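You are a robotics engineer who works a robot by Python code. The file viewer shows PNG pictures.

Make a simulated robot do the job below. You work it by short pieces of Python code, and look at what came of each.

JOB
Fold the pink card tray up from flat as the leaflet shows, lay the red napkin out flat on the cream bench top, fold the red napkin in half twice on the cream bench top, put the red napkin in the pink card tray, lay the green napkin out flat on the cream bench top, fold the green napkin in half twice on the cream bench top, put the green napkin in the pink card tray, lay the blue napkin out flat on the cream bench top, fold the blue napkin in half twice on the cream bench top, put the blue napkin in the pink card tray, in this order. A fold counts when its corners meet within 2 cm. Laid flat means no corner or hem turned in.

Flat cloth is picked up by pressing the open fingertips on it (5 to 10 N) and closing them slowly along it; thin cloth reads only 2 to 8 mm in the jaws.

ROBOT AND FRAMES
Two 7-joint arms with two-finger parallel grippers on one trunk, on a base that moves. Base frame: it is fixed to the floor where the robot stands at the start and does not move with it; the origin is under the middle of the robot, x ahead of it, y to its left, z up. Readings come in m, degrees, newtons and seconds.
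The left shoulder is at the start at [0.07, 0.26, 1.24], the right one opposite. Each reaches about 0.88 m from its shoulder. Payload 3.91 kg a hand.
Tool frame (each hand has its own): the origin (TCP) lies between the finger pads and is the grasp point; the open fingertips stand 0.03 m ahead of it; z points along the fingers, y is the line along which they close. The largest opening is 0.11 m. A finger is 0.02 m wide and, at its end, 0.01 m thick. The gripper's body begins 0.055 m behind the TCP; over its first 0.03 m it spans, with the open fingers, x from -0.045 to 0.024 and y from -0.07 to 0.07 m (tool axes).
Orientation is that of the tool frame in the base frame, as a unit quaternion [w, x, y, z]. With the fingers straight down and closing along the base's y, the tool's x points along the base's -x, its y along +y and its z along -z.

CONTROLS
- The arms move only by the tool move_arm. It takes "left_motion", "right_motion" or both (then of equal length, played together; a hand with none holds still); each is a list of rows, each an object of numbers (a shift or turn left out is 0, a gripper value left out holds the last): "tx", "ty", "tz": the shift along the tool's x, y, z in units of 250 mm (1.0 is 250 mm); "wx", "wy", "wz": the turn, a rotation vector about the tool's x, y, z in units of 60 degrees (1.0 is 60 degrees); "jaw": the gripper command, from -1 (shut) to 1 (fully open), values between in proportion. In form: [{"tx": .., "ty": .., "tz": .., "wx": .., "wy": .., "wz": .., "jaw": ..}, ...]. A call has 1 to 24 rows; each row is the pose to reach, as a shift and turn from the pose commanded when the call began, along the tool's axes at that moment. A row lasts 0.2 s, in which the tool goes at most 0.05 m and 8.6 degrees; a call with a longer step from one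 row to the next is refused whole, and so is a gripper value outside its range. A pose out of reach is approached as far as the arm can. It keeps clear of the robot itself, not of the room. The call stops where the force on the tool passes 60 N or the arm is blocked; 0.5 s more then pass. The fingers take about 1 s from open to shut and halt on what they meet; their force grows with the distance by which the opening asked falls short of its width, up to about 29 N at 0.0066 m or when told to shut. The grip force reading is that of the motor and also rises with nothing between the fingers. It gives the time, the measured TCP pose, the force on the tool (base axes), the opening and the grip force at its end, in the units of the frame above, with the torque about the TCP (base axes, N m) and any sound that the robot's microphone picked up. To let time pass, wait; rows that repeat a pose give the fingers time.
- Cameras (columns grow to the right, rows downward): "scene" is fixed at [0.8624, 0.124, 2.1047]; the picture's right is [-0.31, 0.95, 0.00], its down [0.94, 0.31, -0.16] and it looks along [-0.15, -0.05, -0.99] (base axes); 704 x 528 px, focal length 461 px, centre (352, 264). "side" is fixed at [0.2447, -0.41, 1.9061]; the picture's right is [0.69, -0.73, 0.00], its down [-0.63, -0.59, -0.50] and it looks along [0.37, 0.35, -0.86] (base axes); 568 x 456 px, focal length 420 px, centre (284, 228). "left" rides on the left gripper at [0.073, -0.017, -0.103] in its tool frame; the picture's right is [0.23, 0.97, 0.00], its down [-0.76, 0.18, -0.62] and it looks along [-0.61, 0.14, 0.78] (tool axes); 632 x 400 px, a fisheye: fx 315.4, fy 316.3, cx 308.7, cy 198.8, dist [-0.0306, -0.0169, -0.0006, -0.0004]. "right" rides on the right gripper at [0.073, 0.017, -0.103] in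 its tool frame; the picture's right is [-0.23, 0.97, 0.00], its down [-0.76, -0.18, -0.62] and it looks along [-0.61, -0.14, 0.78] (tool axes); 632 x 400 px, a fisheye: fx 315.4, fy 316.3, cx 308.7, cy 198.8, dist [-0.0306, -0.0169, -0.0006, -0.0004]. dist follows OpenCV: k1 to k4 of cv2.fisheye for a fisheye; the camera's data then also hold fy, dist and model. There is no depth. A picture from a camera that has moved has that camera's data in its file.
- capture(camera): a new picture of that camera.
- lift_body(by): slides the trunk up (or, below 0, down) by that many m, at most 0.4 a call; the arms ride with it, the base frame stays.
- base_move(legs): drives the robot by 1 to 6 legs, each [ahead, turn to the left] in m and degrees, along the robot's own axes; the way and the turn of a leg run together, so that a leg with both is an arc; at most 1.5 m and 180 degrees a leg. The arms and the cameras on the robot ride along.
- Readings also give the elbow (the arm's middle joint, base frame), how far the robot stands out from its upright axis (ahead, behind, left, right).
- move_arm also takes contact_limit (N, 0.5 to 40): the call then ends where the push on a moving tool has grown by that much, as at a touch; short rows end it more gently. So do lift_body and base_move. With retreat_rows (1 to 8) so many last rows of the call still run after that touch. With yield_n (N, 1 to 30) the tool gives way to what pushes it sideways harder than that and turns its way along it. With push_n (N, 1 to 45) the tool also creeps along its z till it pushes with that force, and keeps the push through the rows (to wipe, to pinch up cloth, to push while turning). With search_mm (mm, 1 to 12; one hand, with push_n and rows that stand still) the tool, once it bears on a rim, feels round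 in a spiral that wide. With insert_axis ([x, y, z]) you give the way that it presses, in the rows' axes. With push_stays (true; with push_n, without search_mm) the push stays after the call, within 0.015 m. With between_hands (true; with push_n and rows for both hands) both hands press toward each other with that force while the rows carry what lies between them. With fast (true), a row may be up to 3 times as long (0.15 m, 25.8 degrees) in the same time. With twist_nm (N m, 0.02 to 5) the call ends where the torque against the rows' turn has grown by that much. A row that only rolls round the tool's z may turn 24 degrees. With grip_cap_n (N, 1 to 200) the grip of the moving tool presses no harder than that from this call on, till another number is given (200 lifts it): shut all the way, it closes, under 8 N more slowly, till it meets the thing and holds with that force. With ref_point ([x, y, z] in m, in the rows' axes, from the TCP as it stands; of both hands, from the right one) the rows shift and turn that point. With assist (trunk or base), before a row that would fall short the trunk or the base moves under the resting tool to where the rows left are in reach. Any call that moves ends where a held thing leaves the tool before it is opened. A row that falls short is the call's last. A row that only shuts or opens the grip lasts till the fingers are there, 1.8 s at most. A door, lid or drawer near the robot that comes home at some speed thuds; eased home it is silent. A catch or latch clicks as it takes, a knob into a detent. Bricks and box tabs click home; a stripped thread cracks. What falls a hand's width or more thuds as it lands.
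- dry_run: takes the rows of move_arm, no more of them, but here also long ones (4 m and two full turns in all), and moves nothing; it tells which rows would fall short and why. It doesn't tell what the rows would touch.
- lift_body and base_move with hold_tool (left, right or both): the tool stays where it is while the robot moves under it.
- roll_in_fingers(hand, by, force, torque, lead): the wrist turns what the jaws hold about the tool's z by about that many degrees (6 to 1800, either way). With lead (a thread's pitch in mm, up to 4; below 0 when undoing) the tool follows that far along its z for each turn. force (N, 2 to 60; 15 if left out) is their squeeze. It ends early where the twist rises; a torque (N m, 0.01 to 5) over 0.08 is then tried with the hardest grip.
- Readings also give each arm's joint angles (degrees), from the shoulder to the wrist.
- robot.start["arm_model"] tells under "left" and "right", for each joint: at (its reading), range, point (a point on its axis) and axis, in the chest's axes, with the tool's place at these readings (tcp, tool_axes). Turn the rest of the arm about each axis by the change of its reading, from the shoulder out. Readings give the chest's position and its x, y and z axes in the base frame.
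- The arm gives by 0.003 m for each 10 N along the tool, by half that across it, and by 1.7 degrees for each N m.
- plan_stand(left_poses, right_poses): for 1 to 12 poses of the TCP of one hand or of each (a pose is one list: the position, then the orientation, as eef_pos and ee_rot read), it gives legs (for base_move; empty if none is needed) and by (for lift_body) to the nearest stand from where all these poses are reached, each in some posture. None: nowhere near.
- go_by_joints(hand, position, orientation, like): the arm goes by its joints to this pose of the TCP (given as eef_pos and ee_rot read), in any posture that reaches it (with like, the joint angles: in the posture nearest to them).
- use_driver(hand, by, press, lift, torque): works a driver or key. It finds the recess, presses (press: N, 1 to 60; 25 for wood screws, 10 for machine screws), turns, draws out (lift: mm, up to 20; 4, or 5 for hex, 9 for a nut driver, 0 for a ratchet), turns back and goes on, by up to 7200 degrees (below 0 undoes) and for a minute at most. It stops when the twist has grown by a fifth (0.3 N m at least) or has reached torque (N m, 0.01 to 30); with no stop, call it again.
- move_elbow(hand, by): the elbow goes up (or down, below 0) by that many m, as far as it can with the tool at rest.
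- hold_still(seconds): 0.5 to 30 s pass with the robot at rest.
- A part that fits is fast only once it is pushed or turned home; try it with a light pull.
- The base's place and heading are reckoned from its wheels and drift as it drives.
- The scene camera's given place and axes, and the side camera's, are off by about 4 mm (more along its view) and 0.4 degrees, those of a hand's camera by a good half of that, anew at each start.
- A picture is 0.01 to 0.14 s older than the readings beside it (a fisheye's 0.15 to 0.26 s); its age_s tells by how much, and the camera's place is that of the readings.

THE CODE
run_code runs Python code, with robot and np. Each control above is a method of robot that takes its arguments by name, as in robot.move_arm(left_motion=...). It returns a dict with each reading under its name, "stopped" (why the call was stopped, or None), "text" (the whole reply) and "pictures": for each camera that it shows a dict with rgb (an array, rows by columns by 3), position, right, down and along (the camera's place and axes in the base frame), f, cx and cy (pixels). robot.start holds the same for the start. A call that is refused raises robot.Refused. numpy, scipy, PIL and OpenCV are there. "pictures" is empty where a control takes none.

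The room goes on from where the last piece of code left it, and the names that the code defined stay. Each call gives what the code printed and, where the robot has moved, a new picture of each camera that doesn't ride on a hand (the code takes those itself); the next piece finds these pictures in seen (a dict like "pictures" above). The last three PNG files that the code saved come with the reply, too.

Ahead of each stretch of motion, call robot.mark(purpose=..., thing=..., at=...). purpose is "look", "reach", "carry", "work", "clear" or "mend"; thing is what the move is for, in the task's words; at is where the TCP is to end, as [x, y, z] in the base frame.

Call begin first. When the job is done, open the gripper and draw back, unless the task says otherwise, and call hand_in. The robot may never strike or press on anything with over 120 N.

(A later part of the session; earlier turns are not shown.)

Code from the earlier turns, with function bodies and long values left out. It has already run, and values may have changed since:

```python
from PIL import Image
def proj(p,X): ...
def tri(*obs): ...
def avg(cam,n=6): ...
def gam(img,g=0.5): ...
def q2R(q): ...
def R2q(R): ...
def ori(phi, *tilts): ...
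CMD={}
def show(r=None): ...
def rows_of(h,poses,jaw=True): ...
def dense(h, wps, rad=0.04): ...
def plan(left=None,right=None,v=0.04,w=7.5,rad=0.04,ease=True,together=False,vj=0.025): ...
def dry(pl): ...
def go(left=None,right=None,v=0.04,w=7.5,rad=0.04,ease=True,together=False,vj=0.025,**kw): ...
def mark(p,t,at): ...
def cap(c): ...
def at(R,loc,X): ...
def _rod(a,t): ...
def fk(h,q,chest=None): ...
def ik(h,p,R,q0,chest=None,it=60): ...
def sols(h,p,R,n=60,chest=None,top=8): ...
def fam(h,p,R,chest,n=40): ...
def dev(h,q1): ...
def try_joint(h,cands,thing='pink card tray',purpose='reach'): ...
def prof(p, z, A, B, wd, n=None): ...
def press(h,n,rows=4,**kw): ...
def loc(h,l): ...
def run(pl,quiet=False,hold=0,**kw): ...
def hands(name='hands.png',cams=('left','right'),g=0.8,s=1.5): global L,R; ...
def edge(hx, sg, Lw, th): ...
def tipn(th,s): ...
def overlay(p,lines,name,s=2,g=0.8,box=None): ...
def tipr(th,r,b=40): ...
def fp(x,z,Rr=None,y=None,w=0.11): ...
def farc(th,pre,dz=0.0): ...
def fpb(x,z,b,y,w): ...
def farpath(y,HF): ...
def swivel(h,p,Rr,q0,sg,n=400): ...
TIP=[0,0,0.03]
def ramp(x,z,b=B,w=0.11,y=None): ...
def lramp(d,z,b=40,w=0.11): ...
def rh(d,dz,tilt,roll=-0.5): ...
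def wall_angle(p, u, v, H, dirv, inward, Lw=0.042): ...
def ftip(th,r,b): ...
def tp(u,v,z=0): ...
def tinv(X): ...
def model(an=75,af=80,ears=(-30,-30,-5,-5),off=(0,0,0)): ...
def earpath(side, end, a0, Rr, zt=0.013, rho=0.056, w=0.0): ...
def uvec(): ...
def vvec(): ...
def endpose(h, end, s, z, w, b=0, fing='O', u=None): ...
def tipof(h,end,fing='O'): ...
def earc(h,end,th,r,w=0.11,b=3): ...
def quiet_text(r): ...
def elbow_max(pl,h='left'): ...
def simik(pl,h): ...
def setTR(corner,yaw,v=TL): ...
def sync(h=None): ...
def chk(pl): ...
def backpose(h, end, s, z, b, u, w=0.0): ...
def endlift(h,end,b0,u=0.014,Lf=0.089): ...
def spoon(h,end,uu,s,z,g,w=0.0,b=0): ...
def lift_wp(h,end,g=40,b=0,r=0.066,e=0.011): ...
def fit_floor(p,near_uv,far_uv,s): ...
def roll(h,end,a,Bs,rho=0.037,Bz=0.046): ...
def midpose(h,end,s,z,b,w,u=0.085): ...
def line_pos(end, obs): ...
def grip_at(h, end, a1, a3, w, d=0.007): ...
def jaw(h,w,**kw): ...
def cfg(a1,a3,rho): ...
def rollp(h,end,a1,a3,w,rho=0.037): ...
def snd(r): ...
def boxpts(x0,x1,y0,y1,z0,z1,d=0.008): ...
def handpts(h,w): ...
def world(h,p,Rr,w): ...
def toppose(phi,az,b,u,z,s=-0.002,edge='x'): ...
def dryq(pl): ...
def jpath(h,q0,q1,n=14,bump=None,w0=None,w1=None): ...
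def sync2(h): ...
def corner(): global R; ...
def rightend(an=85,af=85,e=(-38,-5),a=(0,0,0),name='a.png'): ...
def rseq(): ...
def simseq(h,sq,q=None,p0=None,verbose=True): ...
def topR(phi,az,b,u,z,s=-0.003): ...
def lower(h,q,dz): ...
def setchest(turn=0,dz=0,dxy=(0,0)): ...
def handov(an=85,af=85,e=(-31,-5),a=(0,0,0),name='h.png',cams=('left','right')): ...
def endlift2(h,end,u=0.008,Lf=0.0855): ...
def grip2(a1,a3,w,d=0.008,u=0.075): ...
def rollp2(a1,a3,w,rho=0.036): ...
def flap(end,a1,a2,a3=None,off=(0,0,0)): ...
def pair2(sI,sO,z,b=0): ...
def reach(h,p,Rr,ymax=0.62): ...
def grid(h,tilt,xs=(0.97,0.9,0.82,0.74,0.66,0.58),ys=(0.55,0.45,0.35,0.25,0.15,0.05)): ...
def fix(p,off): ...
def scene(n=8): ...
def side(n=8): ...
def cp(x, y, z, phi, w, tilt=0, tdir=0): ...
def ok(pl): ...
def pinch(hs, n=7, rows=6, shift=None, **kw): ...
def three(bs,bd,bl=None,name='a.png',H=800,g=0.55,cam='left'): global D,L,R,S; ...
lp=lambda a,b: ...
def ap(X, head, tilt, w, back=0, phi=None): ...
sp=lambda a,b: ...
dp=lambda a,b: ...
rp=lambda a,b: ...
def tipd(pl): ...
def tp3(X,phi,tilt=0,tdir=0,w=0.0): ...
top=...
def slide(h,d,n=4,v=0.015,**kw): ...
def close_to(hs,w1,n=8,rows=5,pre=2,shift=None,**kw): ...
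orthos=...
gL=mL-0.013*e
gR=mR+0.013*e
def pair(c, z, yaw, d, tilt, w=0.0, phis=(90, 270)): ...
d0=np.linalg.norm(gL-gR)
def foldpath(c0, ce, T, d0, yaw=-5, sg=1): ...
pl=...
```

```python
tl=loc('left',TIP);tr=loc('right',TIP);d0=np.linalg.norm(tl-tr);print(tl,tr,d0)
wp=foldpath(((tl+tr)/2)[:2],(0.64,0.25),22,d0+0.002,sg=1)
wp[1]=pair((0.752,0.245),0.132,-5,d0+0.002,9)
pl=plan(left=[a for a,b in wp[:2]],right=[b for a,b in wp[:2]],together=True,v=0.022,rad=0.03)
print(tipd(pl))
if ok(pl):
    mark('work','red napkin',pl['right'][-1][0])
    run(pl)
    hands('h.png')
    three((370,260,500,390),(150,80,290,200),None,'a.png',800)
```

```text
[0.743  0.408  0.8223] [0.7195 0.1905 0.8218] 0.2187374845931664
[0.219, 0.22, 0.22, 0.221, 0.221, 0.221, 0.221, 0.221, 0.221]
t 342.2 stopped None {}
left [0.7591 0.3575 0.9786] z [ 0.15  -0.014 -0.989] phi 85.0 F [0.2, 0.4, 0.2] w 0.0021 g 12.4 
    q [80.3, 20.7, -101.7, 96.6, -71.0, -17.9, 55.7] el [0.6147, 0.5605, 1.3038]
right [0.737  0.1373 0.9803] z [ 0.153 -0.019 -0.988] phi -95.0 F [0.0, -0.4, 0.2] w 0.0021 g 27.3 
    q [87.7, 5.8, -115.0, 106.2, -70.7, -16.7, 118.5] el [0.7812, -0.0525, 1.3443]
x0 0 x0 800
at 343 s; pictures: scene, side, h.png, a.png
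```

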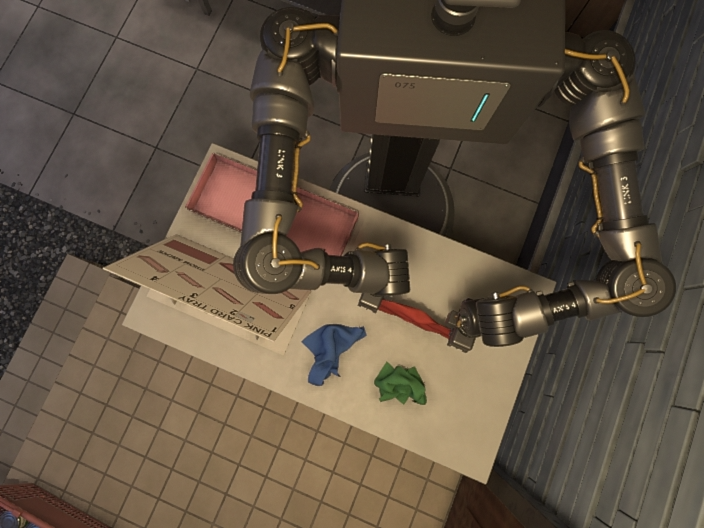

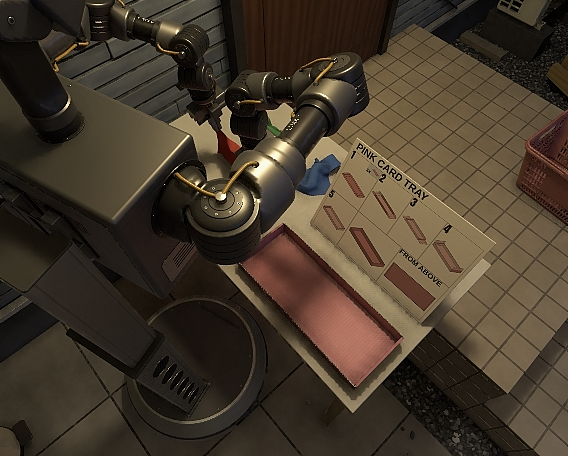

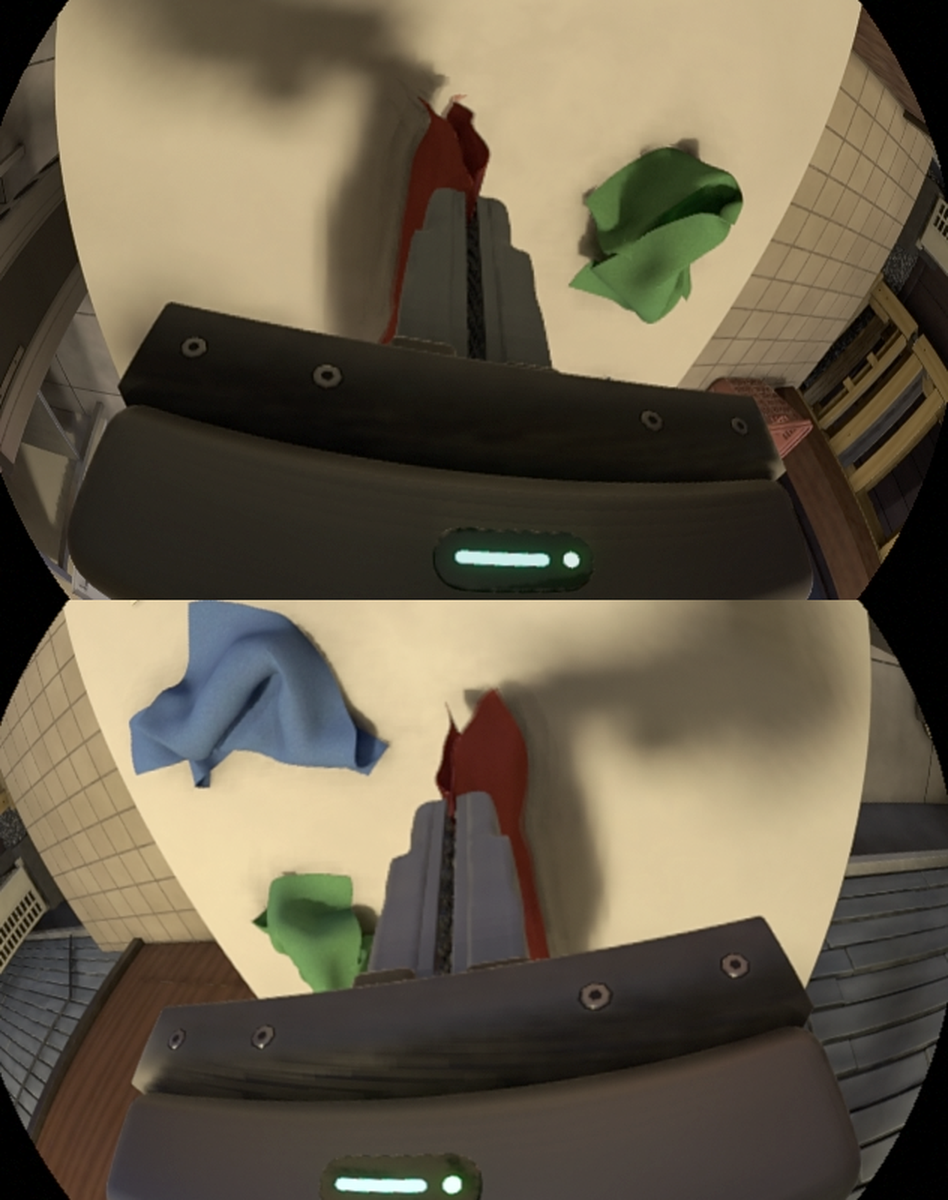

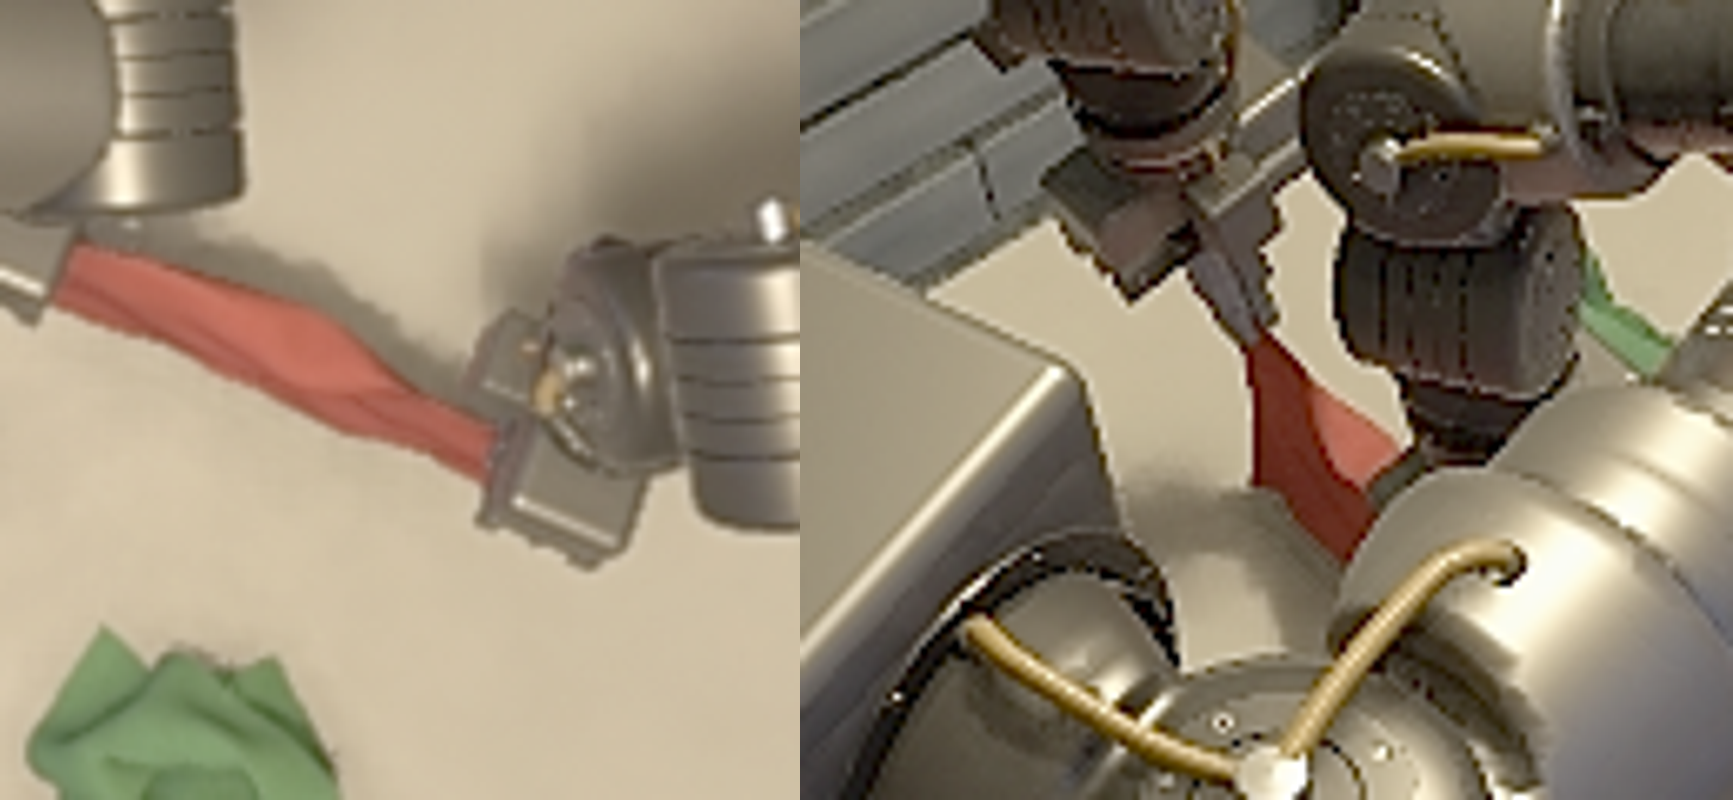

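```python
dd=d0+0.002
wp=[pair((0.728,0.247),0.116,-5,dd,13),pair((0.68,0.249),0.07,-5,dd,19),pair((0.632,0.25),0.017,-5,dd,21)]
pl=plan(left=[a for a,b in wp],right=[b for a,b in wp],together=True,v=0.02,rad=0.03)
if ok(pl):
    mark('work','red napkin',pl['right'][-1][0])
    run(pl,quiet=True)
    hands('h0.png',s=1.2)
    a,b=pair((0.630,0.25),0.022,-5,dd,21,w=0.026);a2,b2=pair((0.615,0.25),0.05,-5,dd,14,w=0.034);a3,b3=pair((0.62,0.25),0.085,-5,dd,5,w=0.05)
    pl=plan(left=[a,a2,a3],right=[b,b2,b3],together=True,v=0.022,rad=0.01,vj=0.012)
    if ok(pl):
        mark('clear','red napkin',pl['right'][-1][0])
        run(pl)
        hands('h.png')
        orthos('a.png',0.54,0.82,0.08,0.42,1900,z=0.004)
```

```text
t 348.5 stopped None {}
left [0.6274 0.3605 0.9314] z [ 0.082 -0.009 -0.997] phi 84.8 F [0.1, -0.5, 0.7] w 0.0504 g 0.0 
    q [74.9, 25.4, -109.0, 116.9, -71.2, -28.0, 70.8] el [0.5882, 0.5892, 1.2697]
right [0.6071 0.141  0.9356] z [ 0.089 -0.011 -0.996] phi -95.0 F [0.4, 0.0, 0.2] w 0.05 g 0.0 
    q [80.6, -5.0, -120.5, 116.4, -71.2, -24.4, 139.7] el [0.7563, 0.0151, 1.2901]
at 349 s; pictures: scene, side, h0.png, h.png, a.png
```

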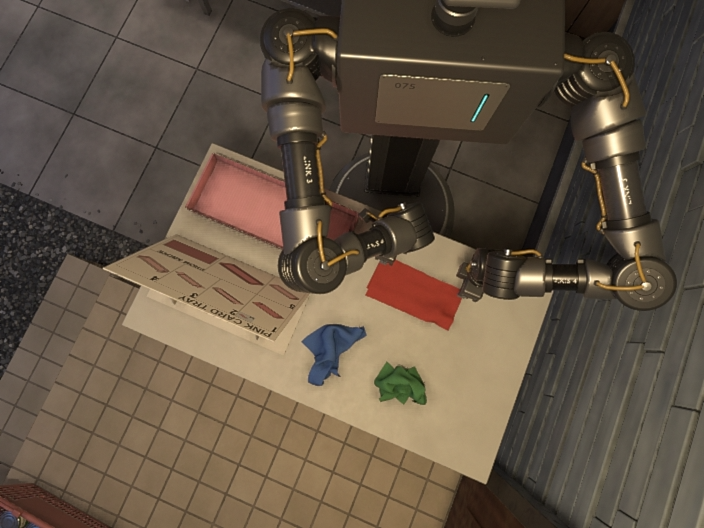

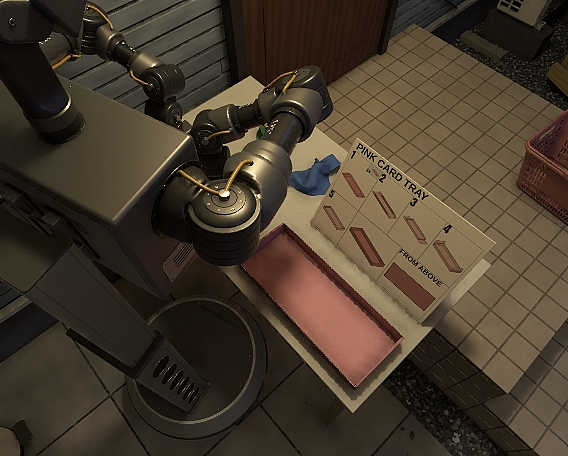

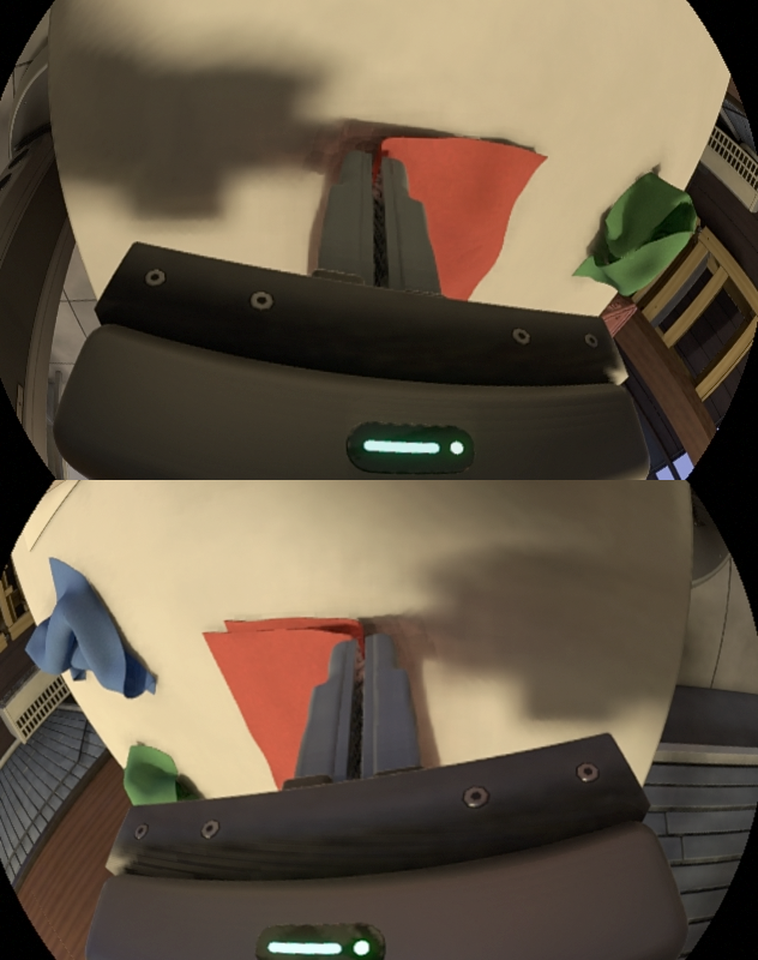

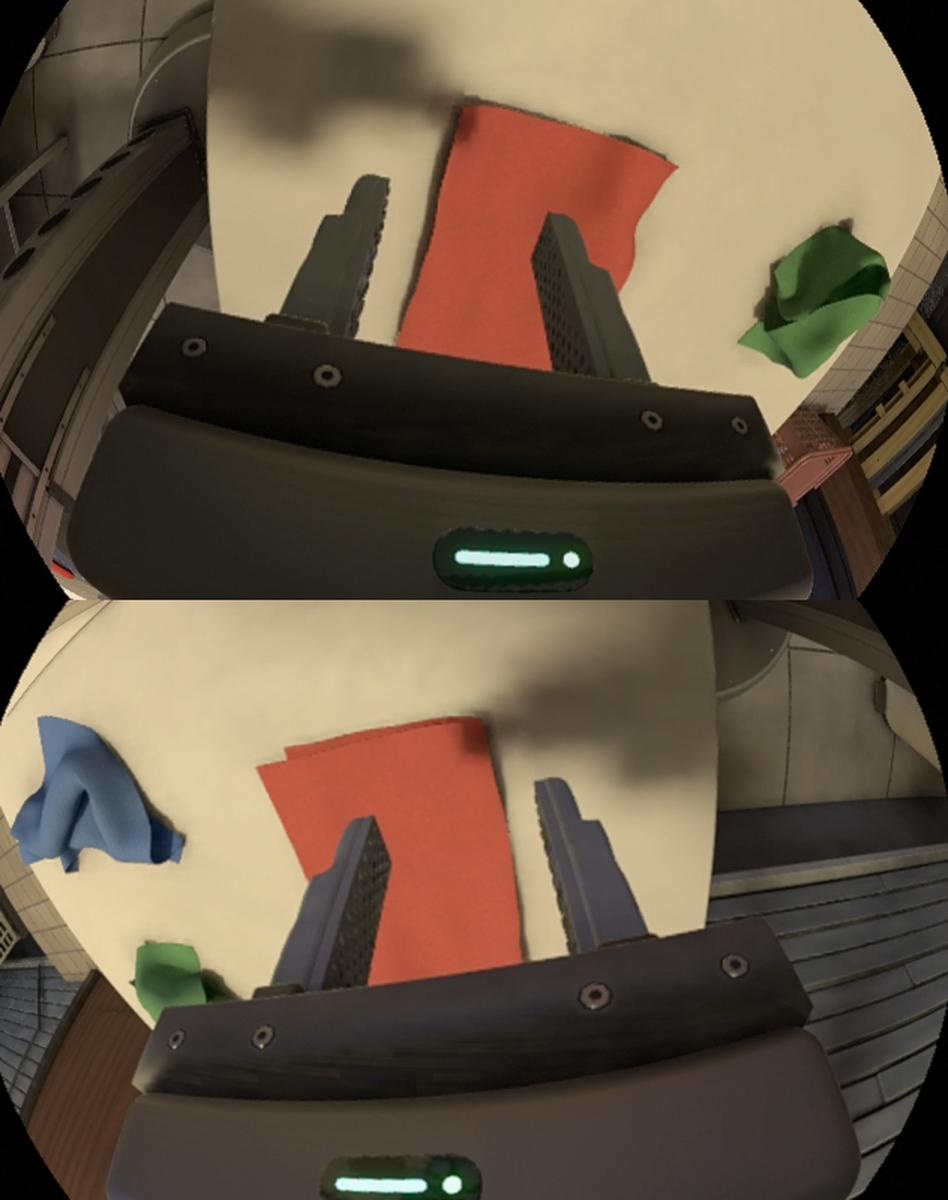

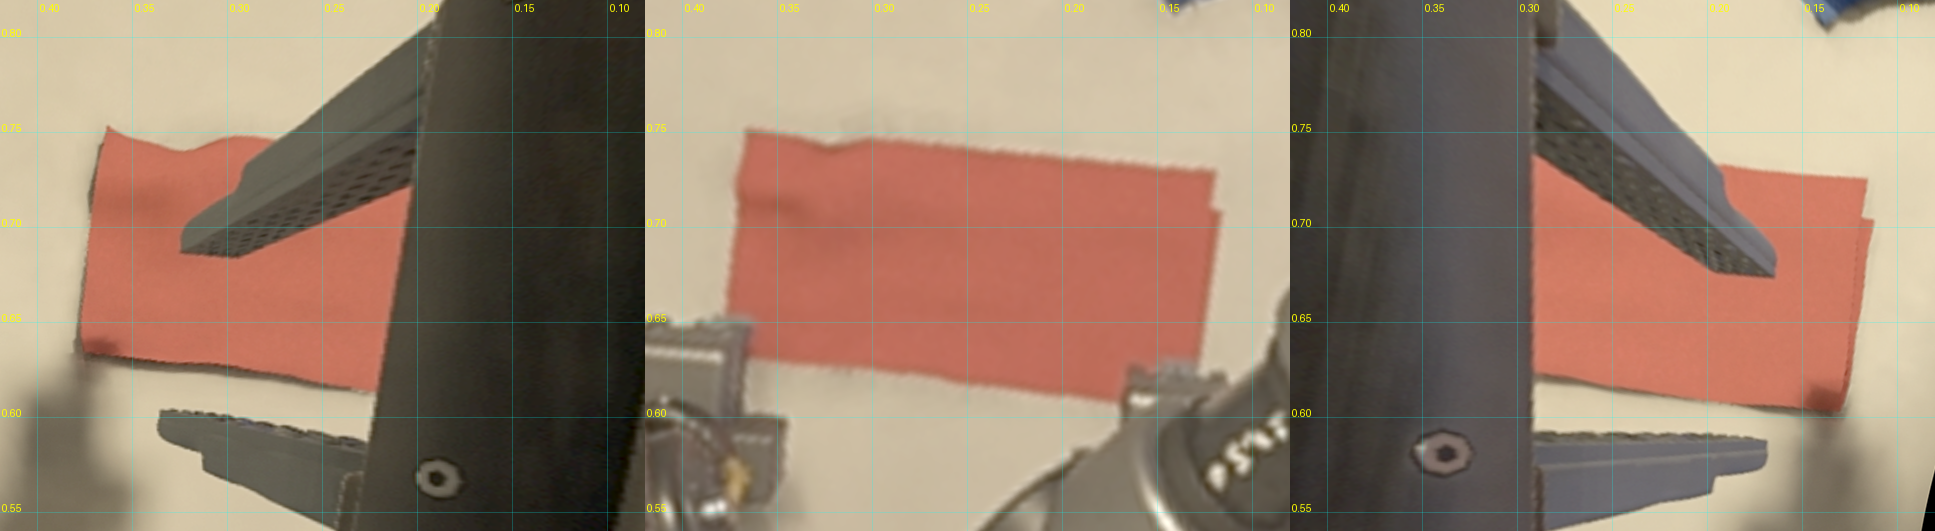

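```python
R=avg('right',6);L=avg('left',6)
a=Image.fromarray(gam(R['rgb'],0.8)).crop((160,60,340,150)).resize((1620,810),Image.LANCZOS)
b=Image.fromarray(gam(L['rgb'],0.8)).crop((290,55,470,200)).resize((1620,1305),Image.LANCZOS)
a.save('a.png');b.save('b.png')
```

```text
at 349 s; pictures: a.png, b.png
```

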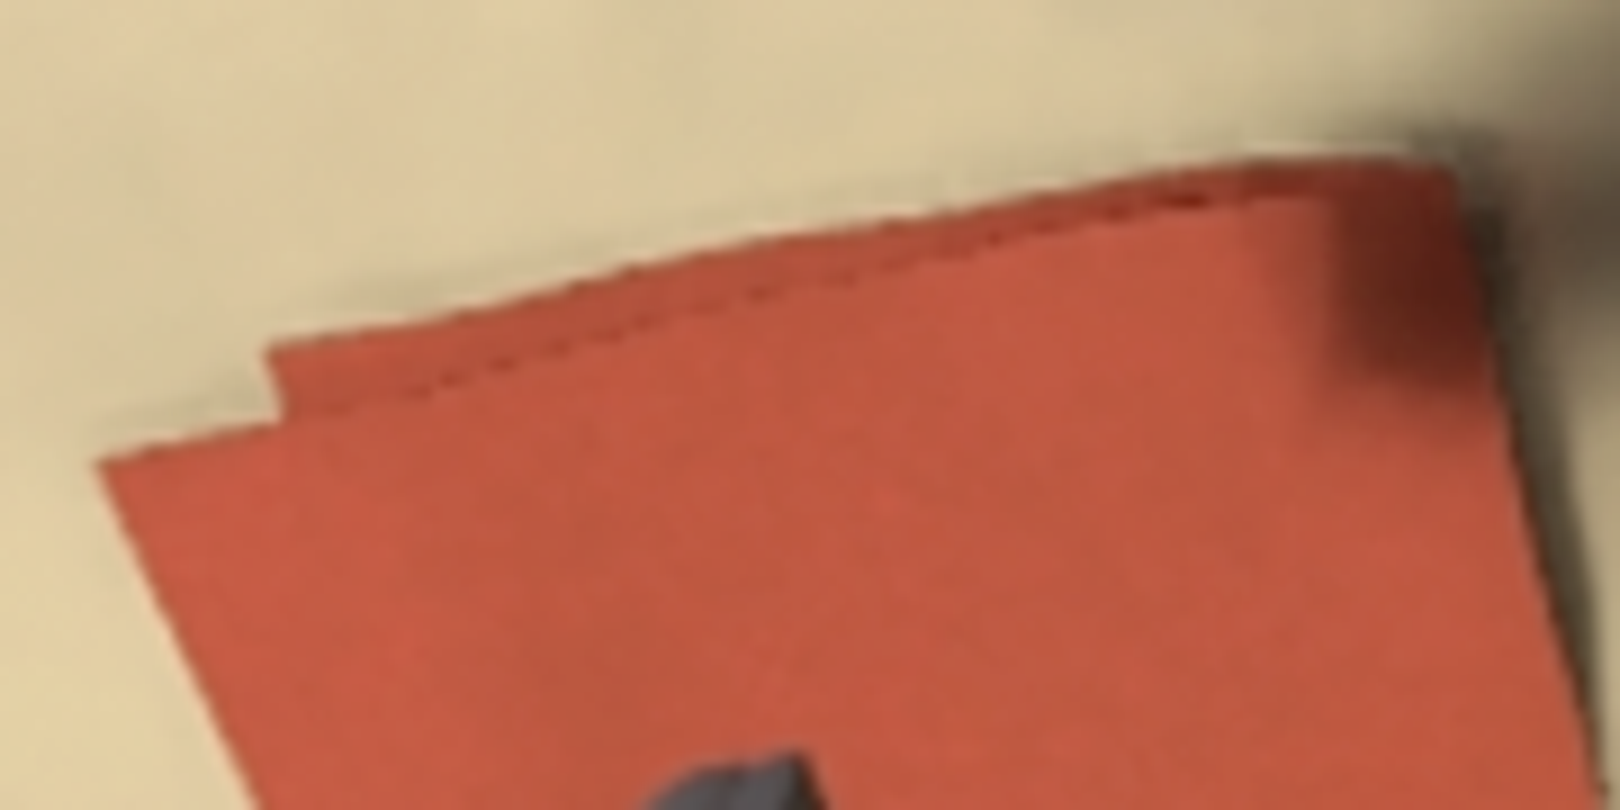

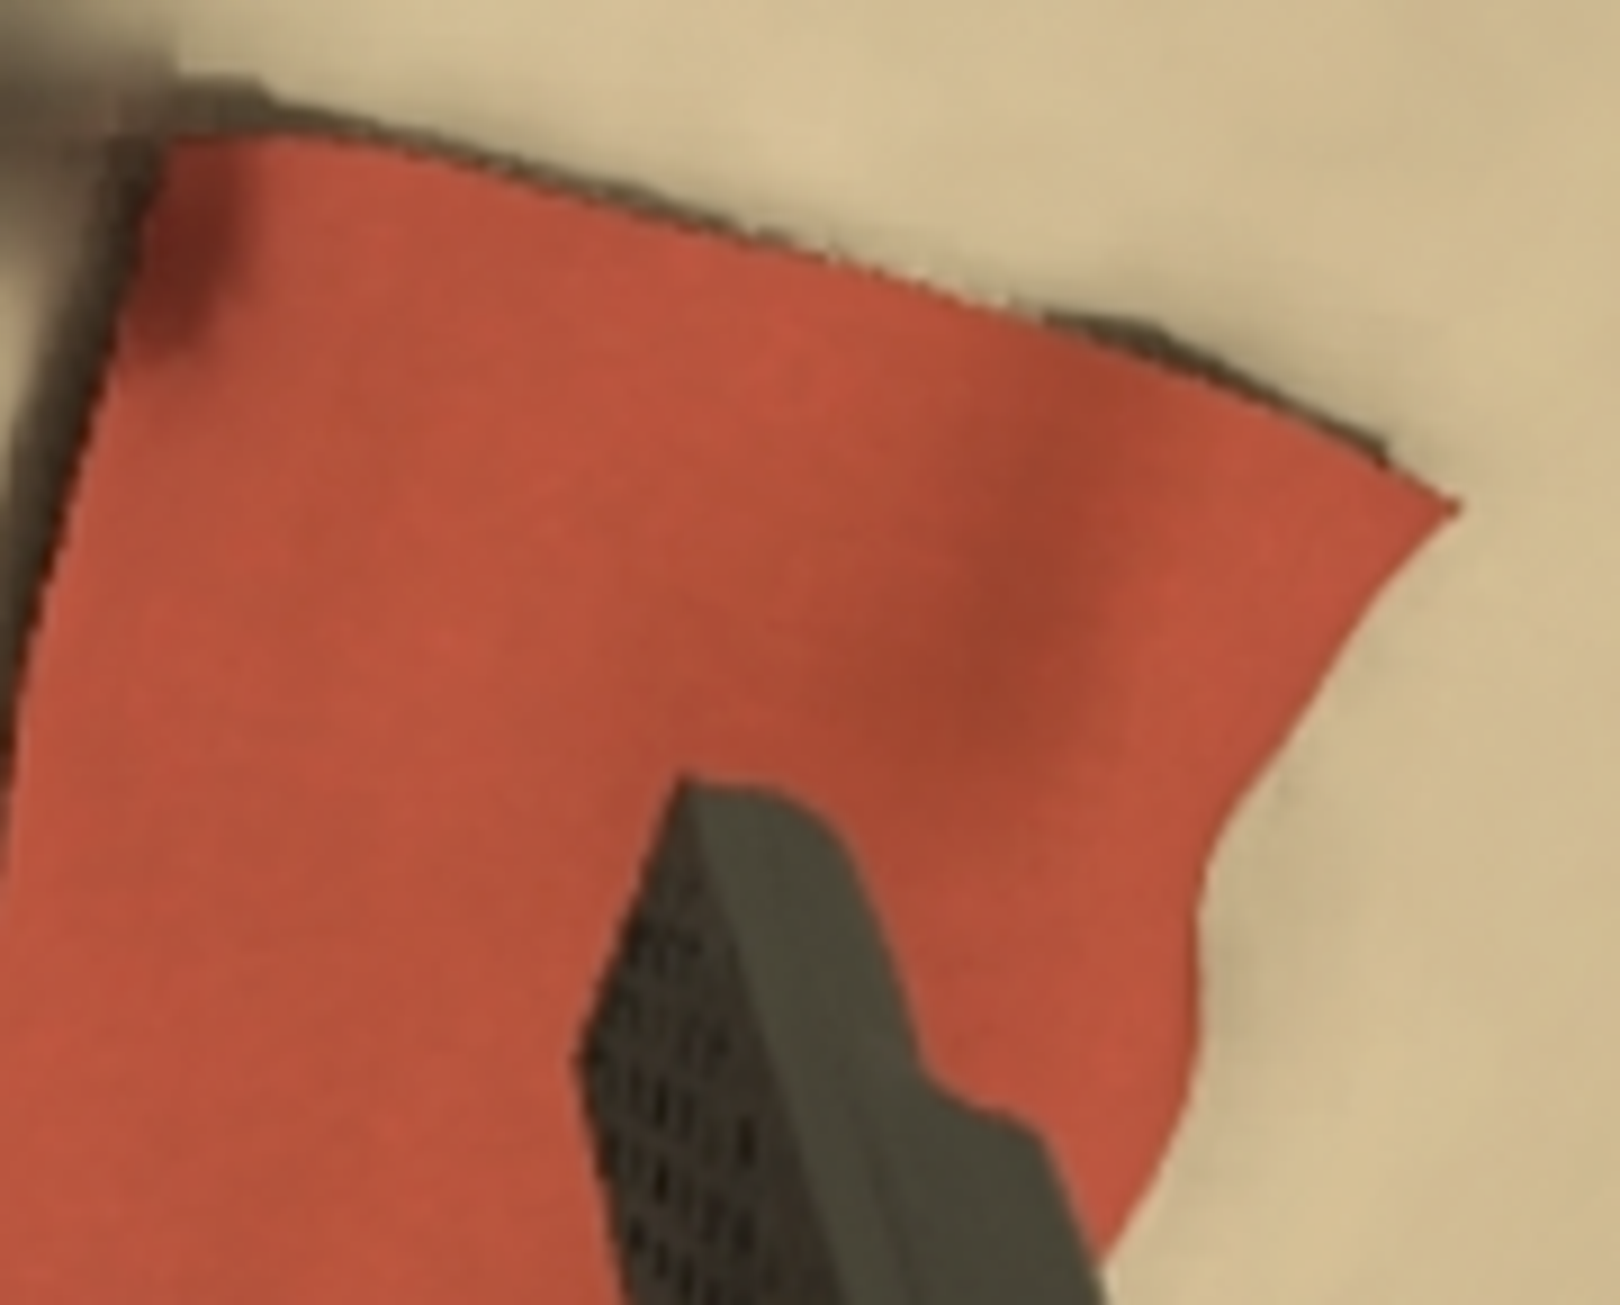

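```python
sync()
cL=np.array([0.6315,0.365]);cR=np.array([0.6046,0.141]);u=np.array([np.cos(np.radians(-6.9)),np.sin(np.radians(-6.9))])
pl=plan(left=[cp(*(cL+0.011*u),0.035,83,0.04),cp(*(cL+0.011*u),0.008,83,0.04)],right=[cp(*(cR+0.011*u),0.035,263,0.04),cp(*(cR+0.011*u),0.008,263,0.04)],v=0.02,rad=0.015,together=True)
if ok(pl):
    mark('mend','red napkin',pl['right'][-1][0])
    run(pl)
    print(loc('left',TIP),loc('right',TIP))
    hands('h.png',s=2)
```

```text
t 351.0 stopped None {}
left [0.6432 0.3647 0.86  ] z [-0.    -0.003 -1.   ] phi 83.0 F [-0.6, -0.5, -0.2] w 0.0399 g 0.0 
    q [68.0, 23.2, -110.2, 100.0, -64.4, -24.7, 54.5] el [0.5819, 0.5689, 1.2253]
right [0.6143 0.1377 0.8565] z [-0.    -0.003 -1.   ] phi -96.8 F [0.2, -0.3, 0.2] w 0.04 g 0.0 
    q [71.3, -0.2, -123.7, 102.5, -60.8, -25.2, 122.1] el [0.7495, -0.0228, 1.2317]
[0.6432 0.3646 0.83  ] [0.6143 0.1376 0.8265]
at 351 s; pictures: scene, side, h.png
```

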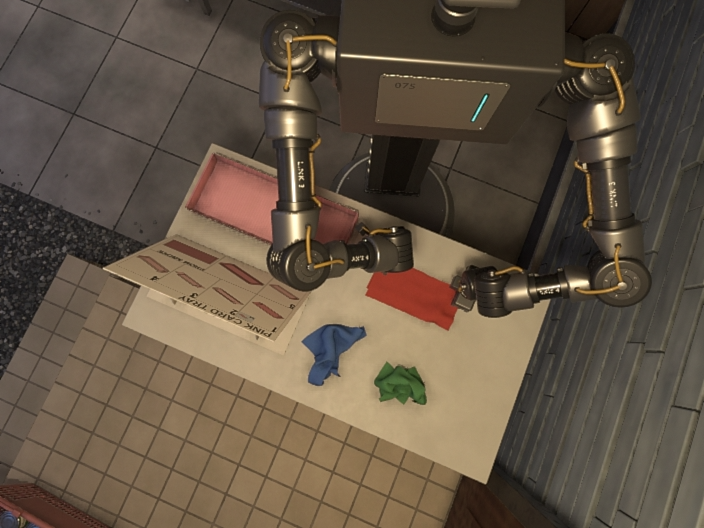

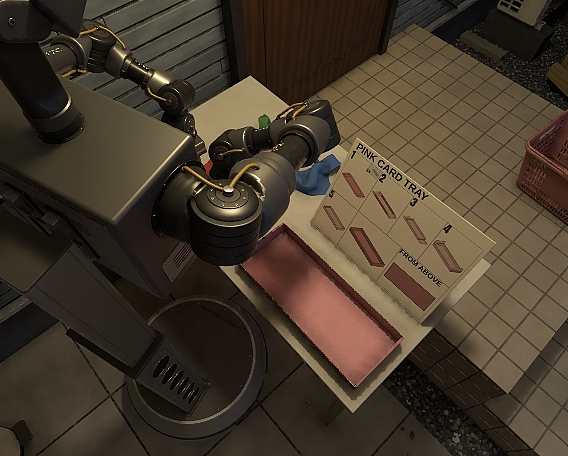

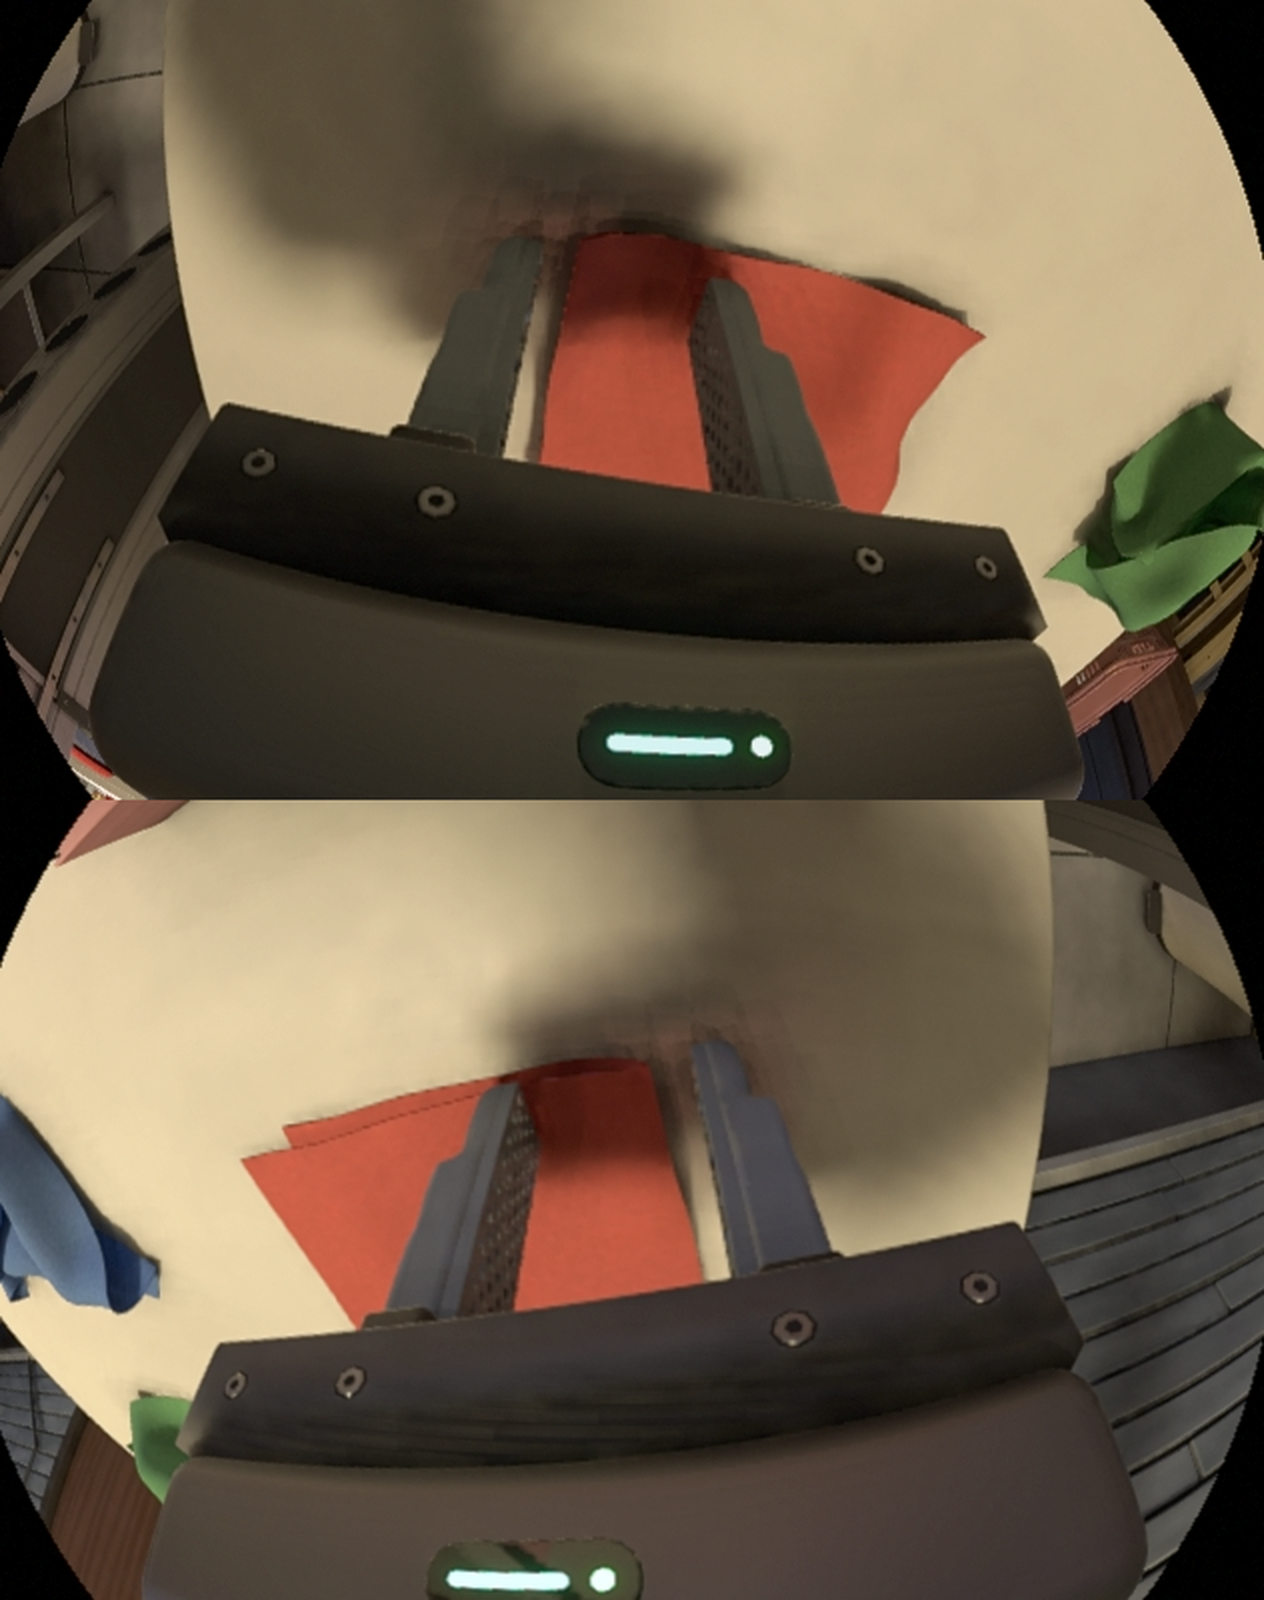

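```python
R=avg('right',8);L=avg('left',8)
a=Image.fromarray(gam(R['rgb'],0.5)).crop((230,105,380,175)).resize((1650,770),Image.LANCZOS)
b=Image.fromarray(gam(L['rgb'],0.5)).crop((240,95,390,165)).resize((1650,770),Image.LANCZOS)
im=Image.new('RGB',(1650,1540));im.paste(a,(0,0));im.paste(b,(0,770));im.save('a.png')
orthos('b.png',0.56,0.78,0.08,0.42,1900,z=0.004)
print(R['position'],L['position'])
```

```text
[0.5873 0.0686 0.9601] [0.6352 0.4399 0.9644]
at 351 s; pictures: a.png, b.png
```

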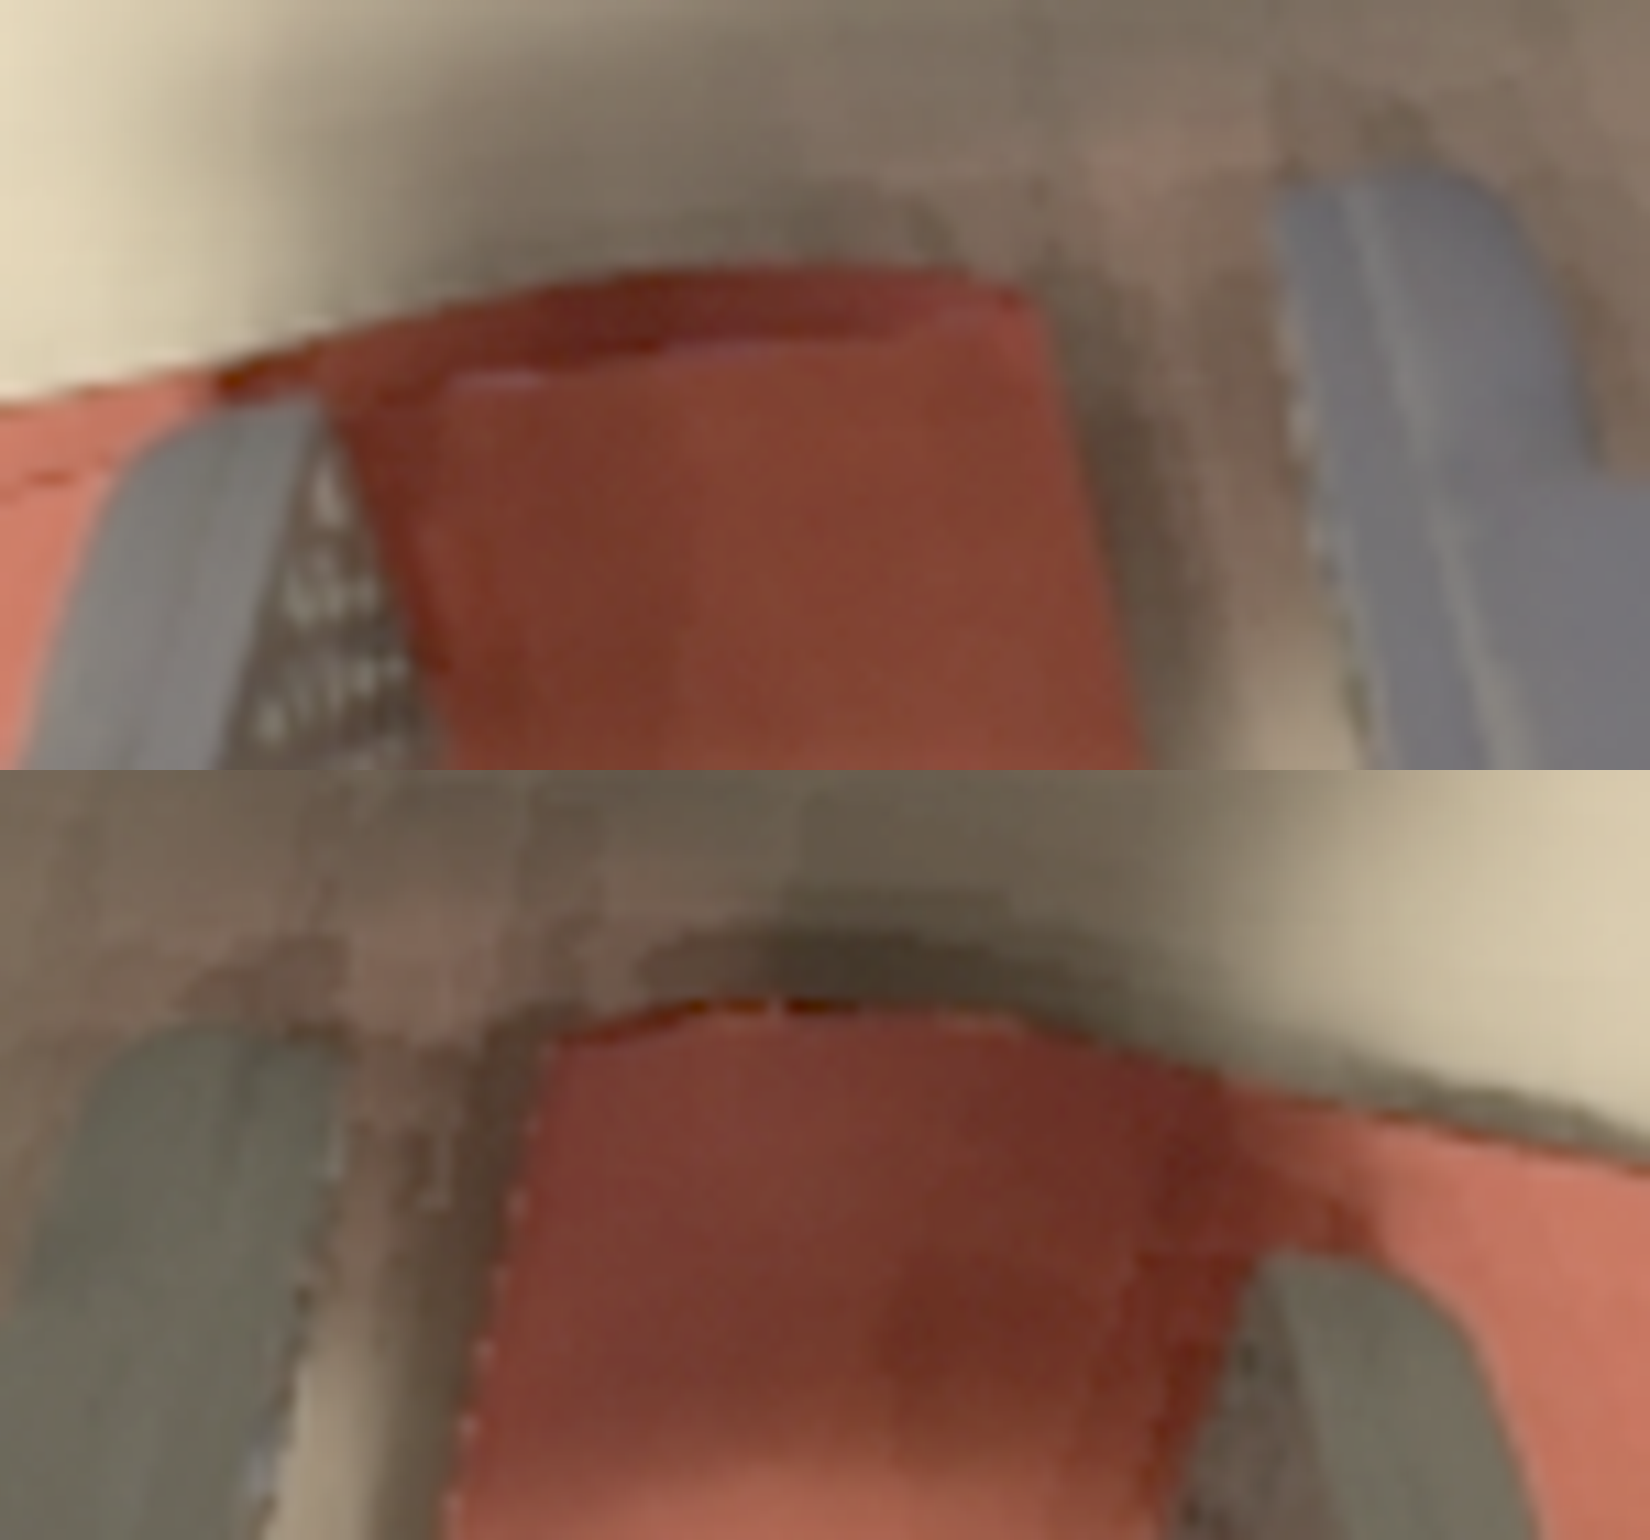

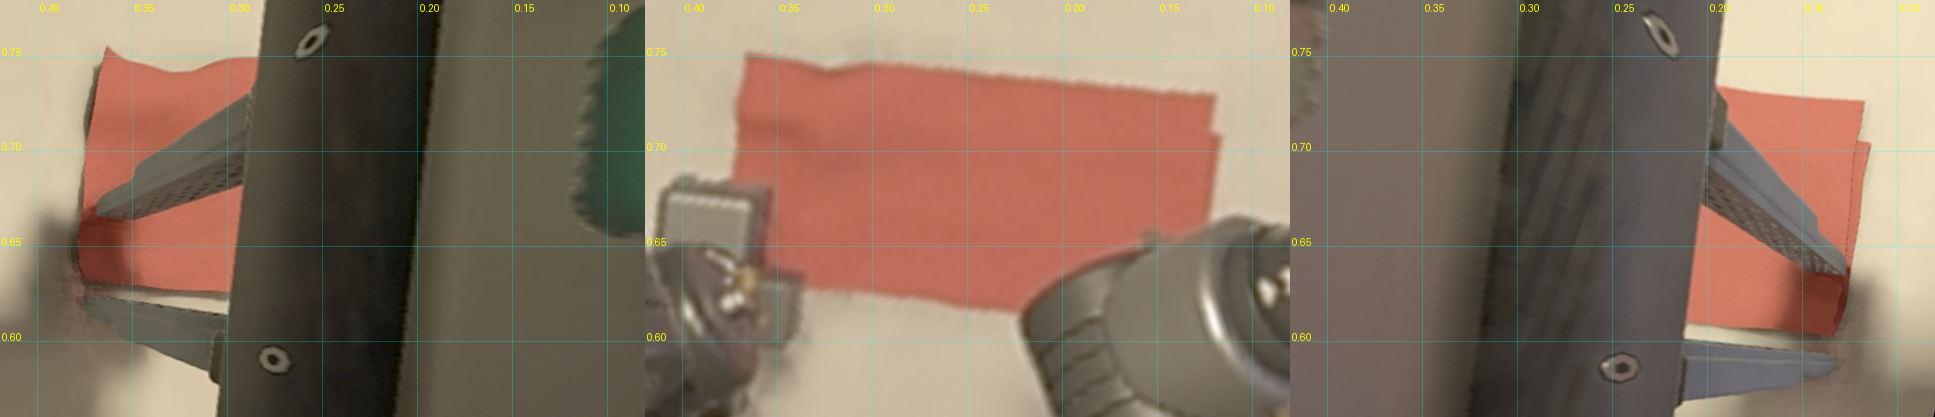

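```python
sync()
def sweep(h,c,dz,rows=6):
    p,Rr,w=CMD[h];tip=loc(h,TIP);sh=np.r_[np.array(c)-tip[:2],0];p1=p+[0,0,dz]
    return [(p1,Rr,w)]+[(p1+sh*(i+1)/rows,Rr,w*(1-(i+1)/rows)) for i in range(rows)]
pl={'left':sweep('left',cL+[0.001,0.001],-0.004),'right':sweep('right',cR+[-0.001,-0.002],-0.0005)}
mark('mend','red napkin',pl['right'][-1][0])
run(pl,hold=1)
print(loc('left',TIP),loc('right',TIP))
hands('h.png',s=2)
orthos('b.png',0.56,0.78,0.08,0.42,1900,z=0.004)
```

```text
t 353.1 stopped None {}
left [0.6331 0.3663 0.8564] z [-0.001  0.001 -1.   ] phi 83.4 F [0.8, 0.4, 2.4] w 0.0024 g 4.7 
    q [67.7, 23.4, -111.4, 101.2, -63.7, -25.8, 55.5] el [0.5828, 0.5745, 1.2233]
right [0.6045 0.1408 0.8577] z [ 0.001 -0.001 -1.   ] phi -96.8 F [1.7, 0.5, 5.5] w 0.0018 g 25.3 
    q [71.0, -1.1, -123.5, 103.6, -61.8, -26.1, 124.2] el [0.7462, -0.0166, 1.2316]
[0.6331 0.3663 0.8264] [0.6045 0.1408 0.8277]
at 353 s; pictures: scene, side, h.png, b.png
```

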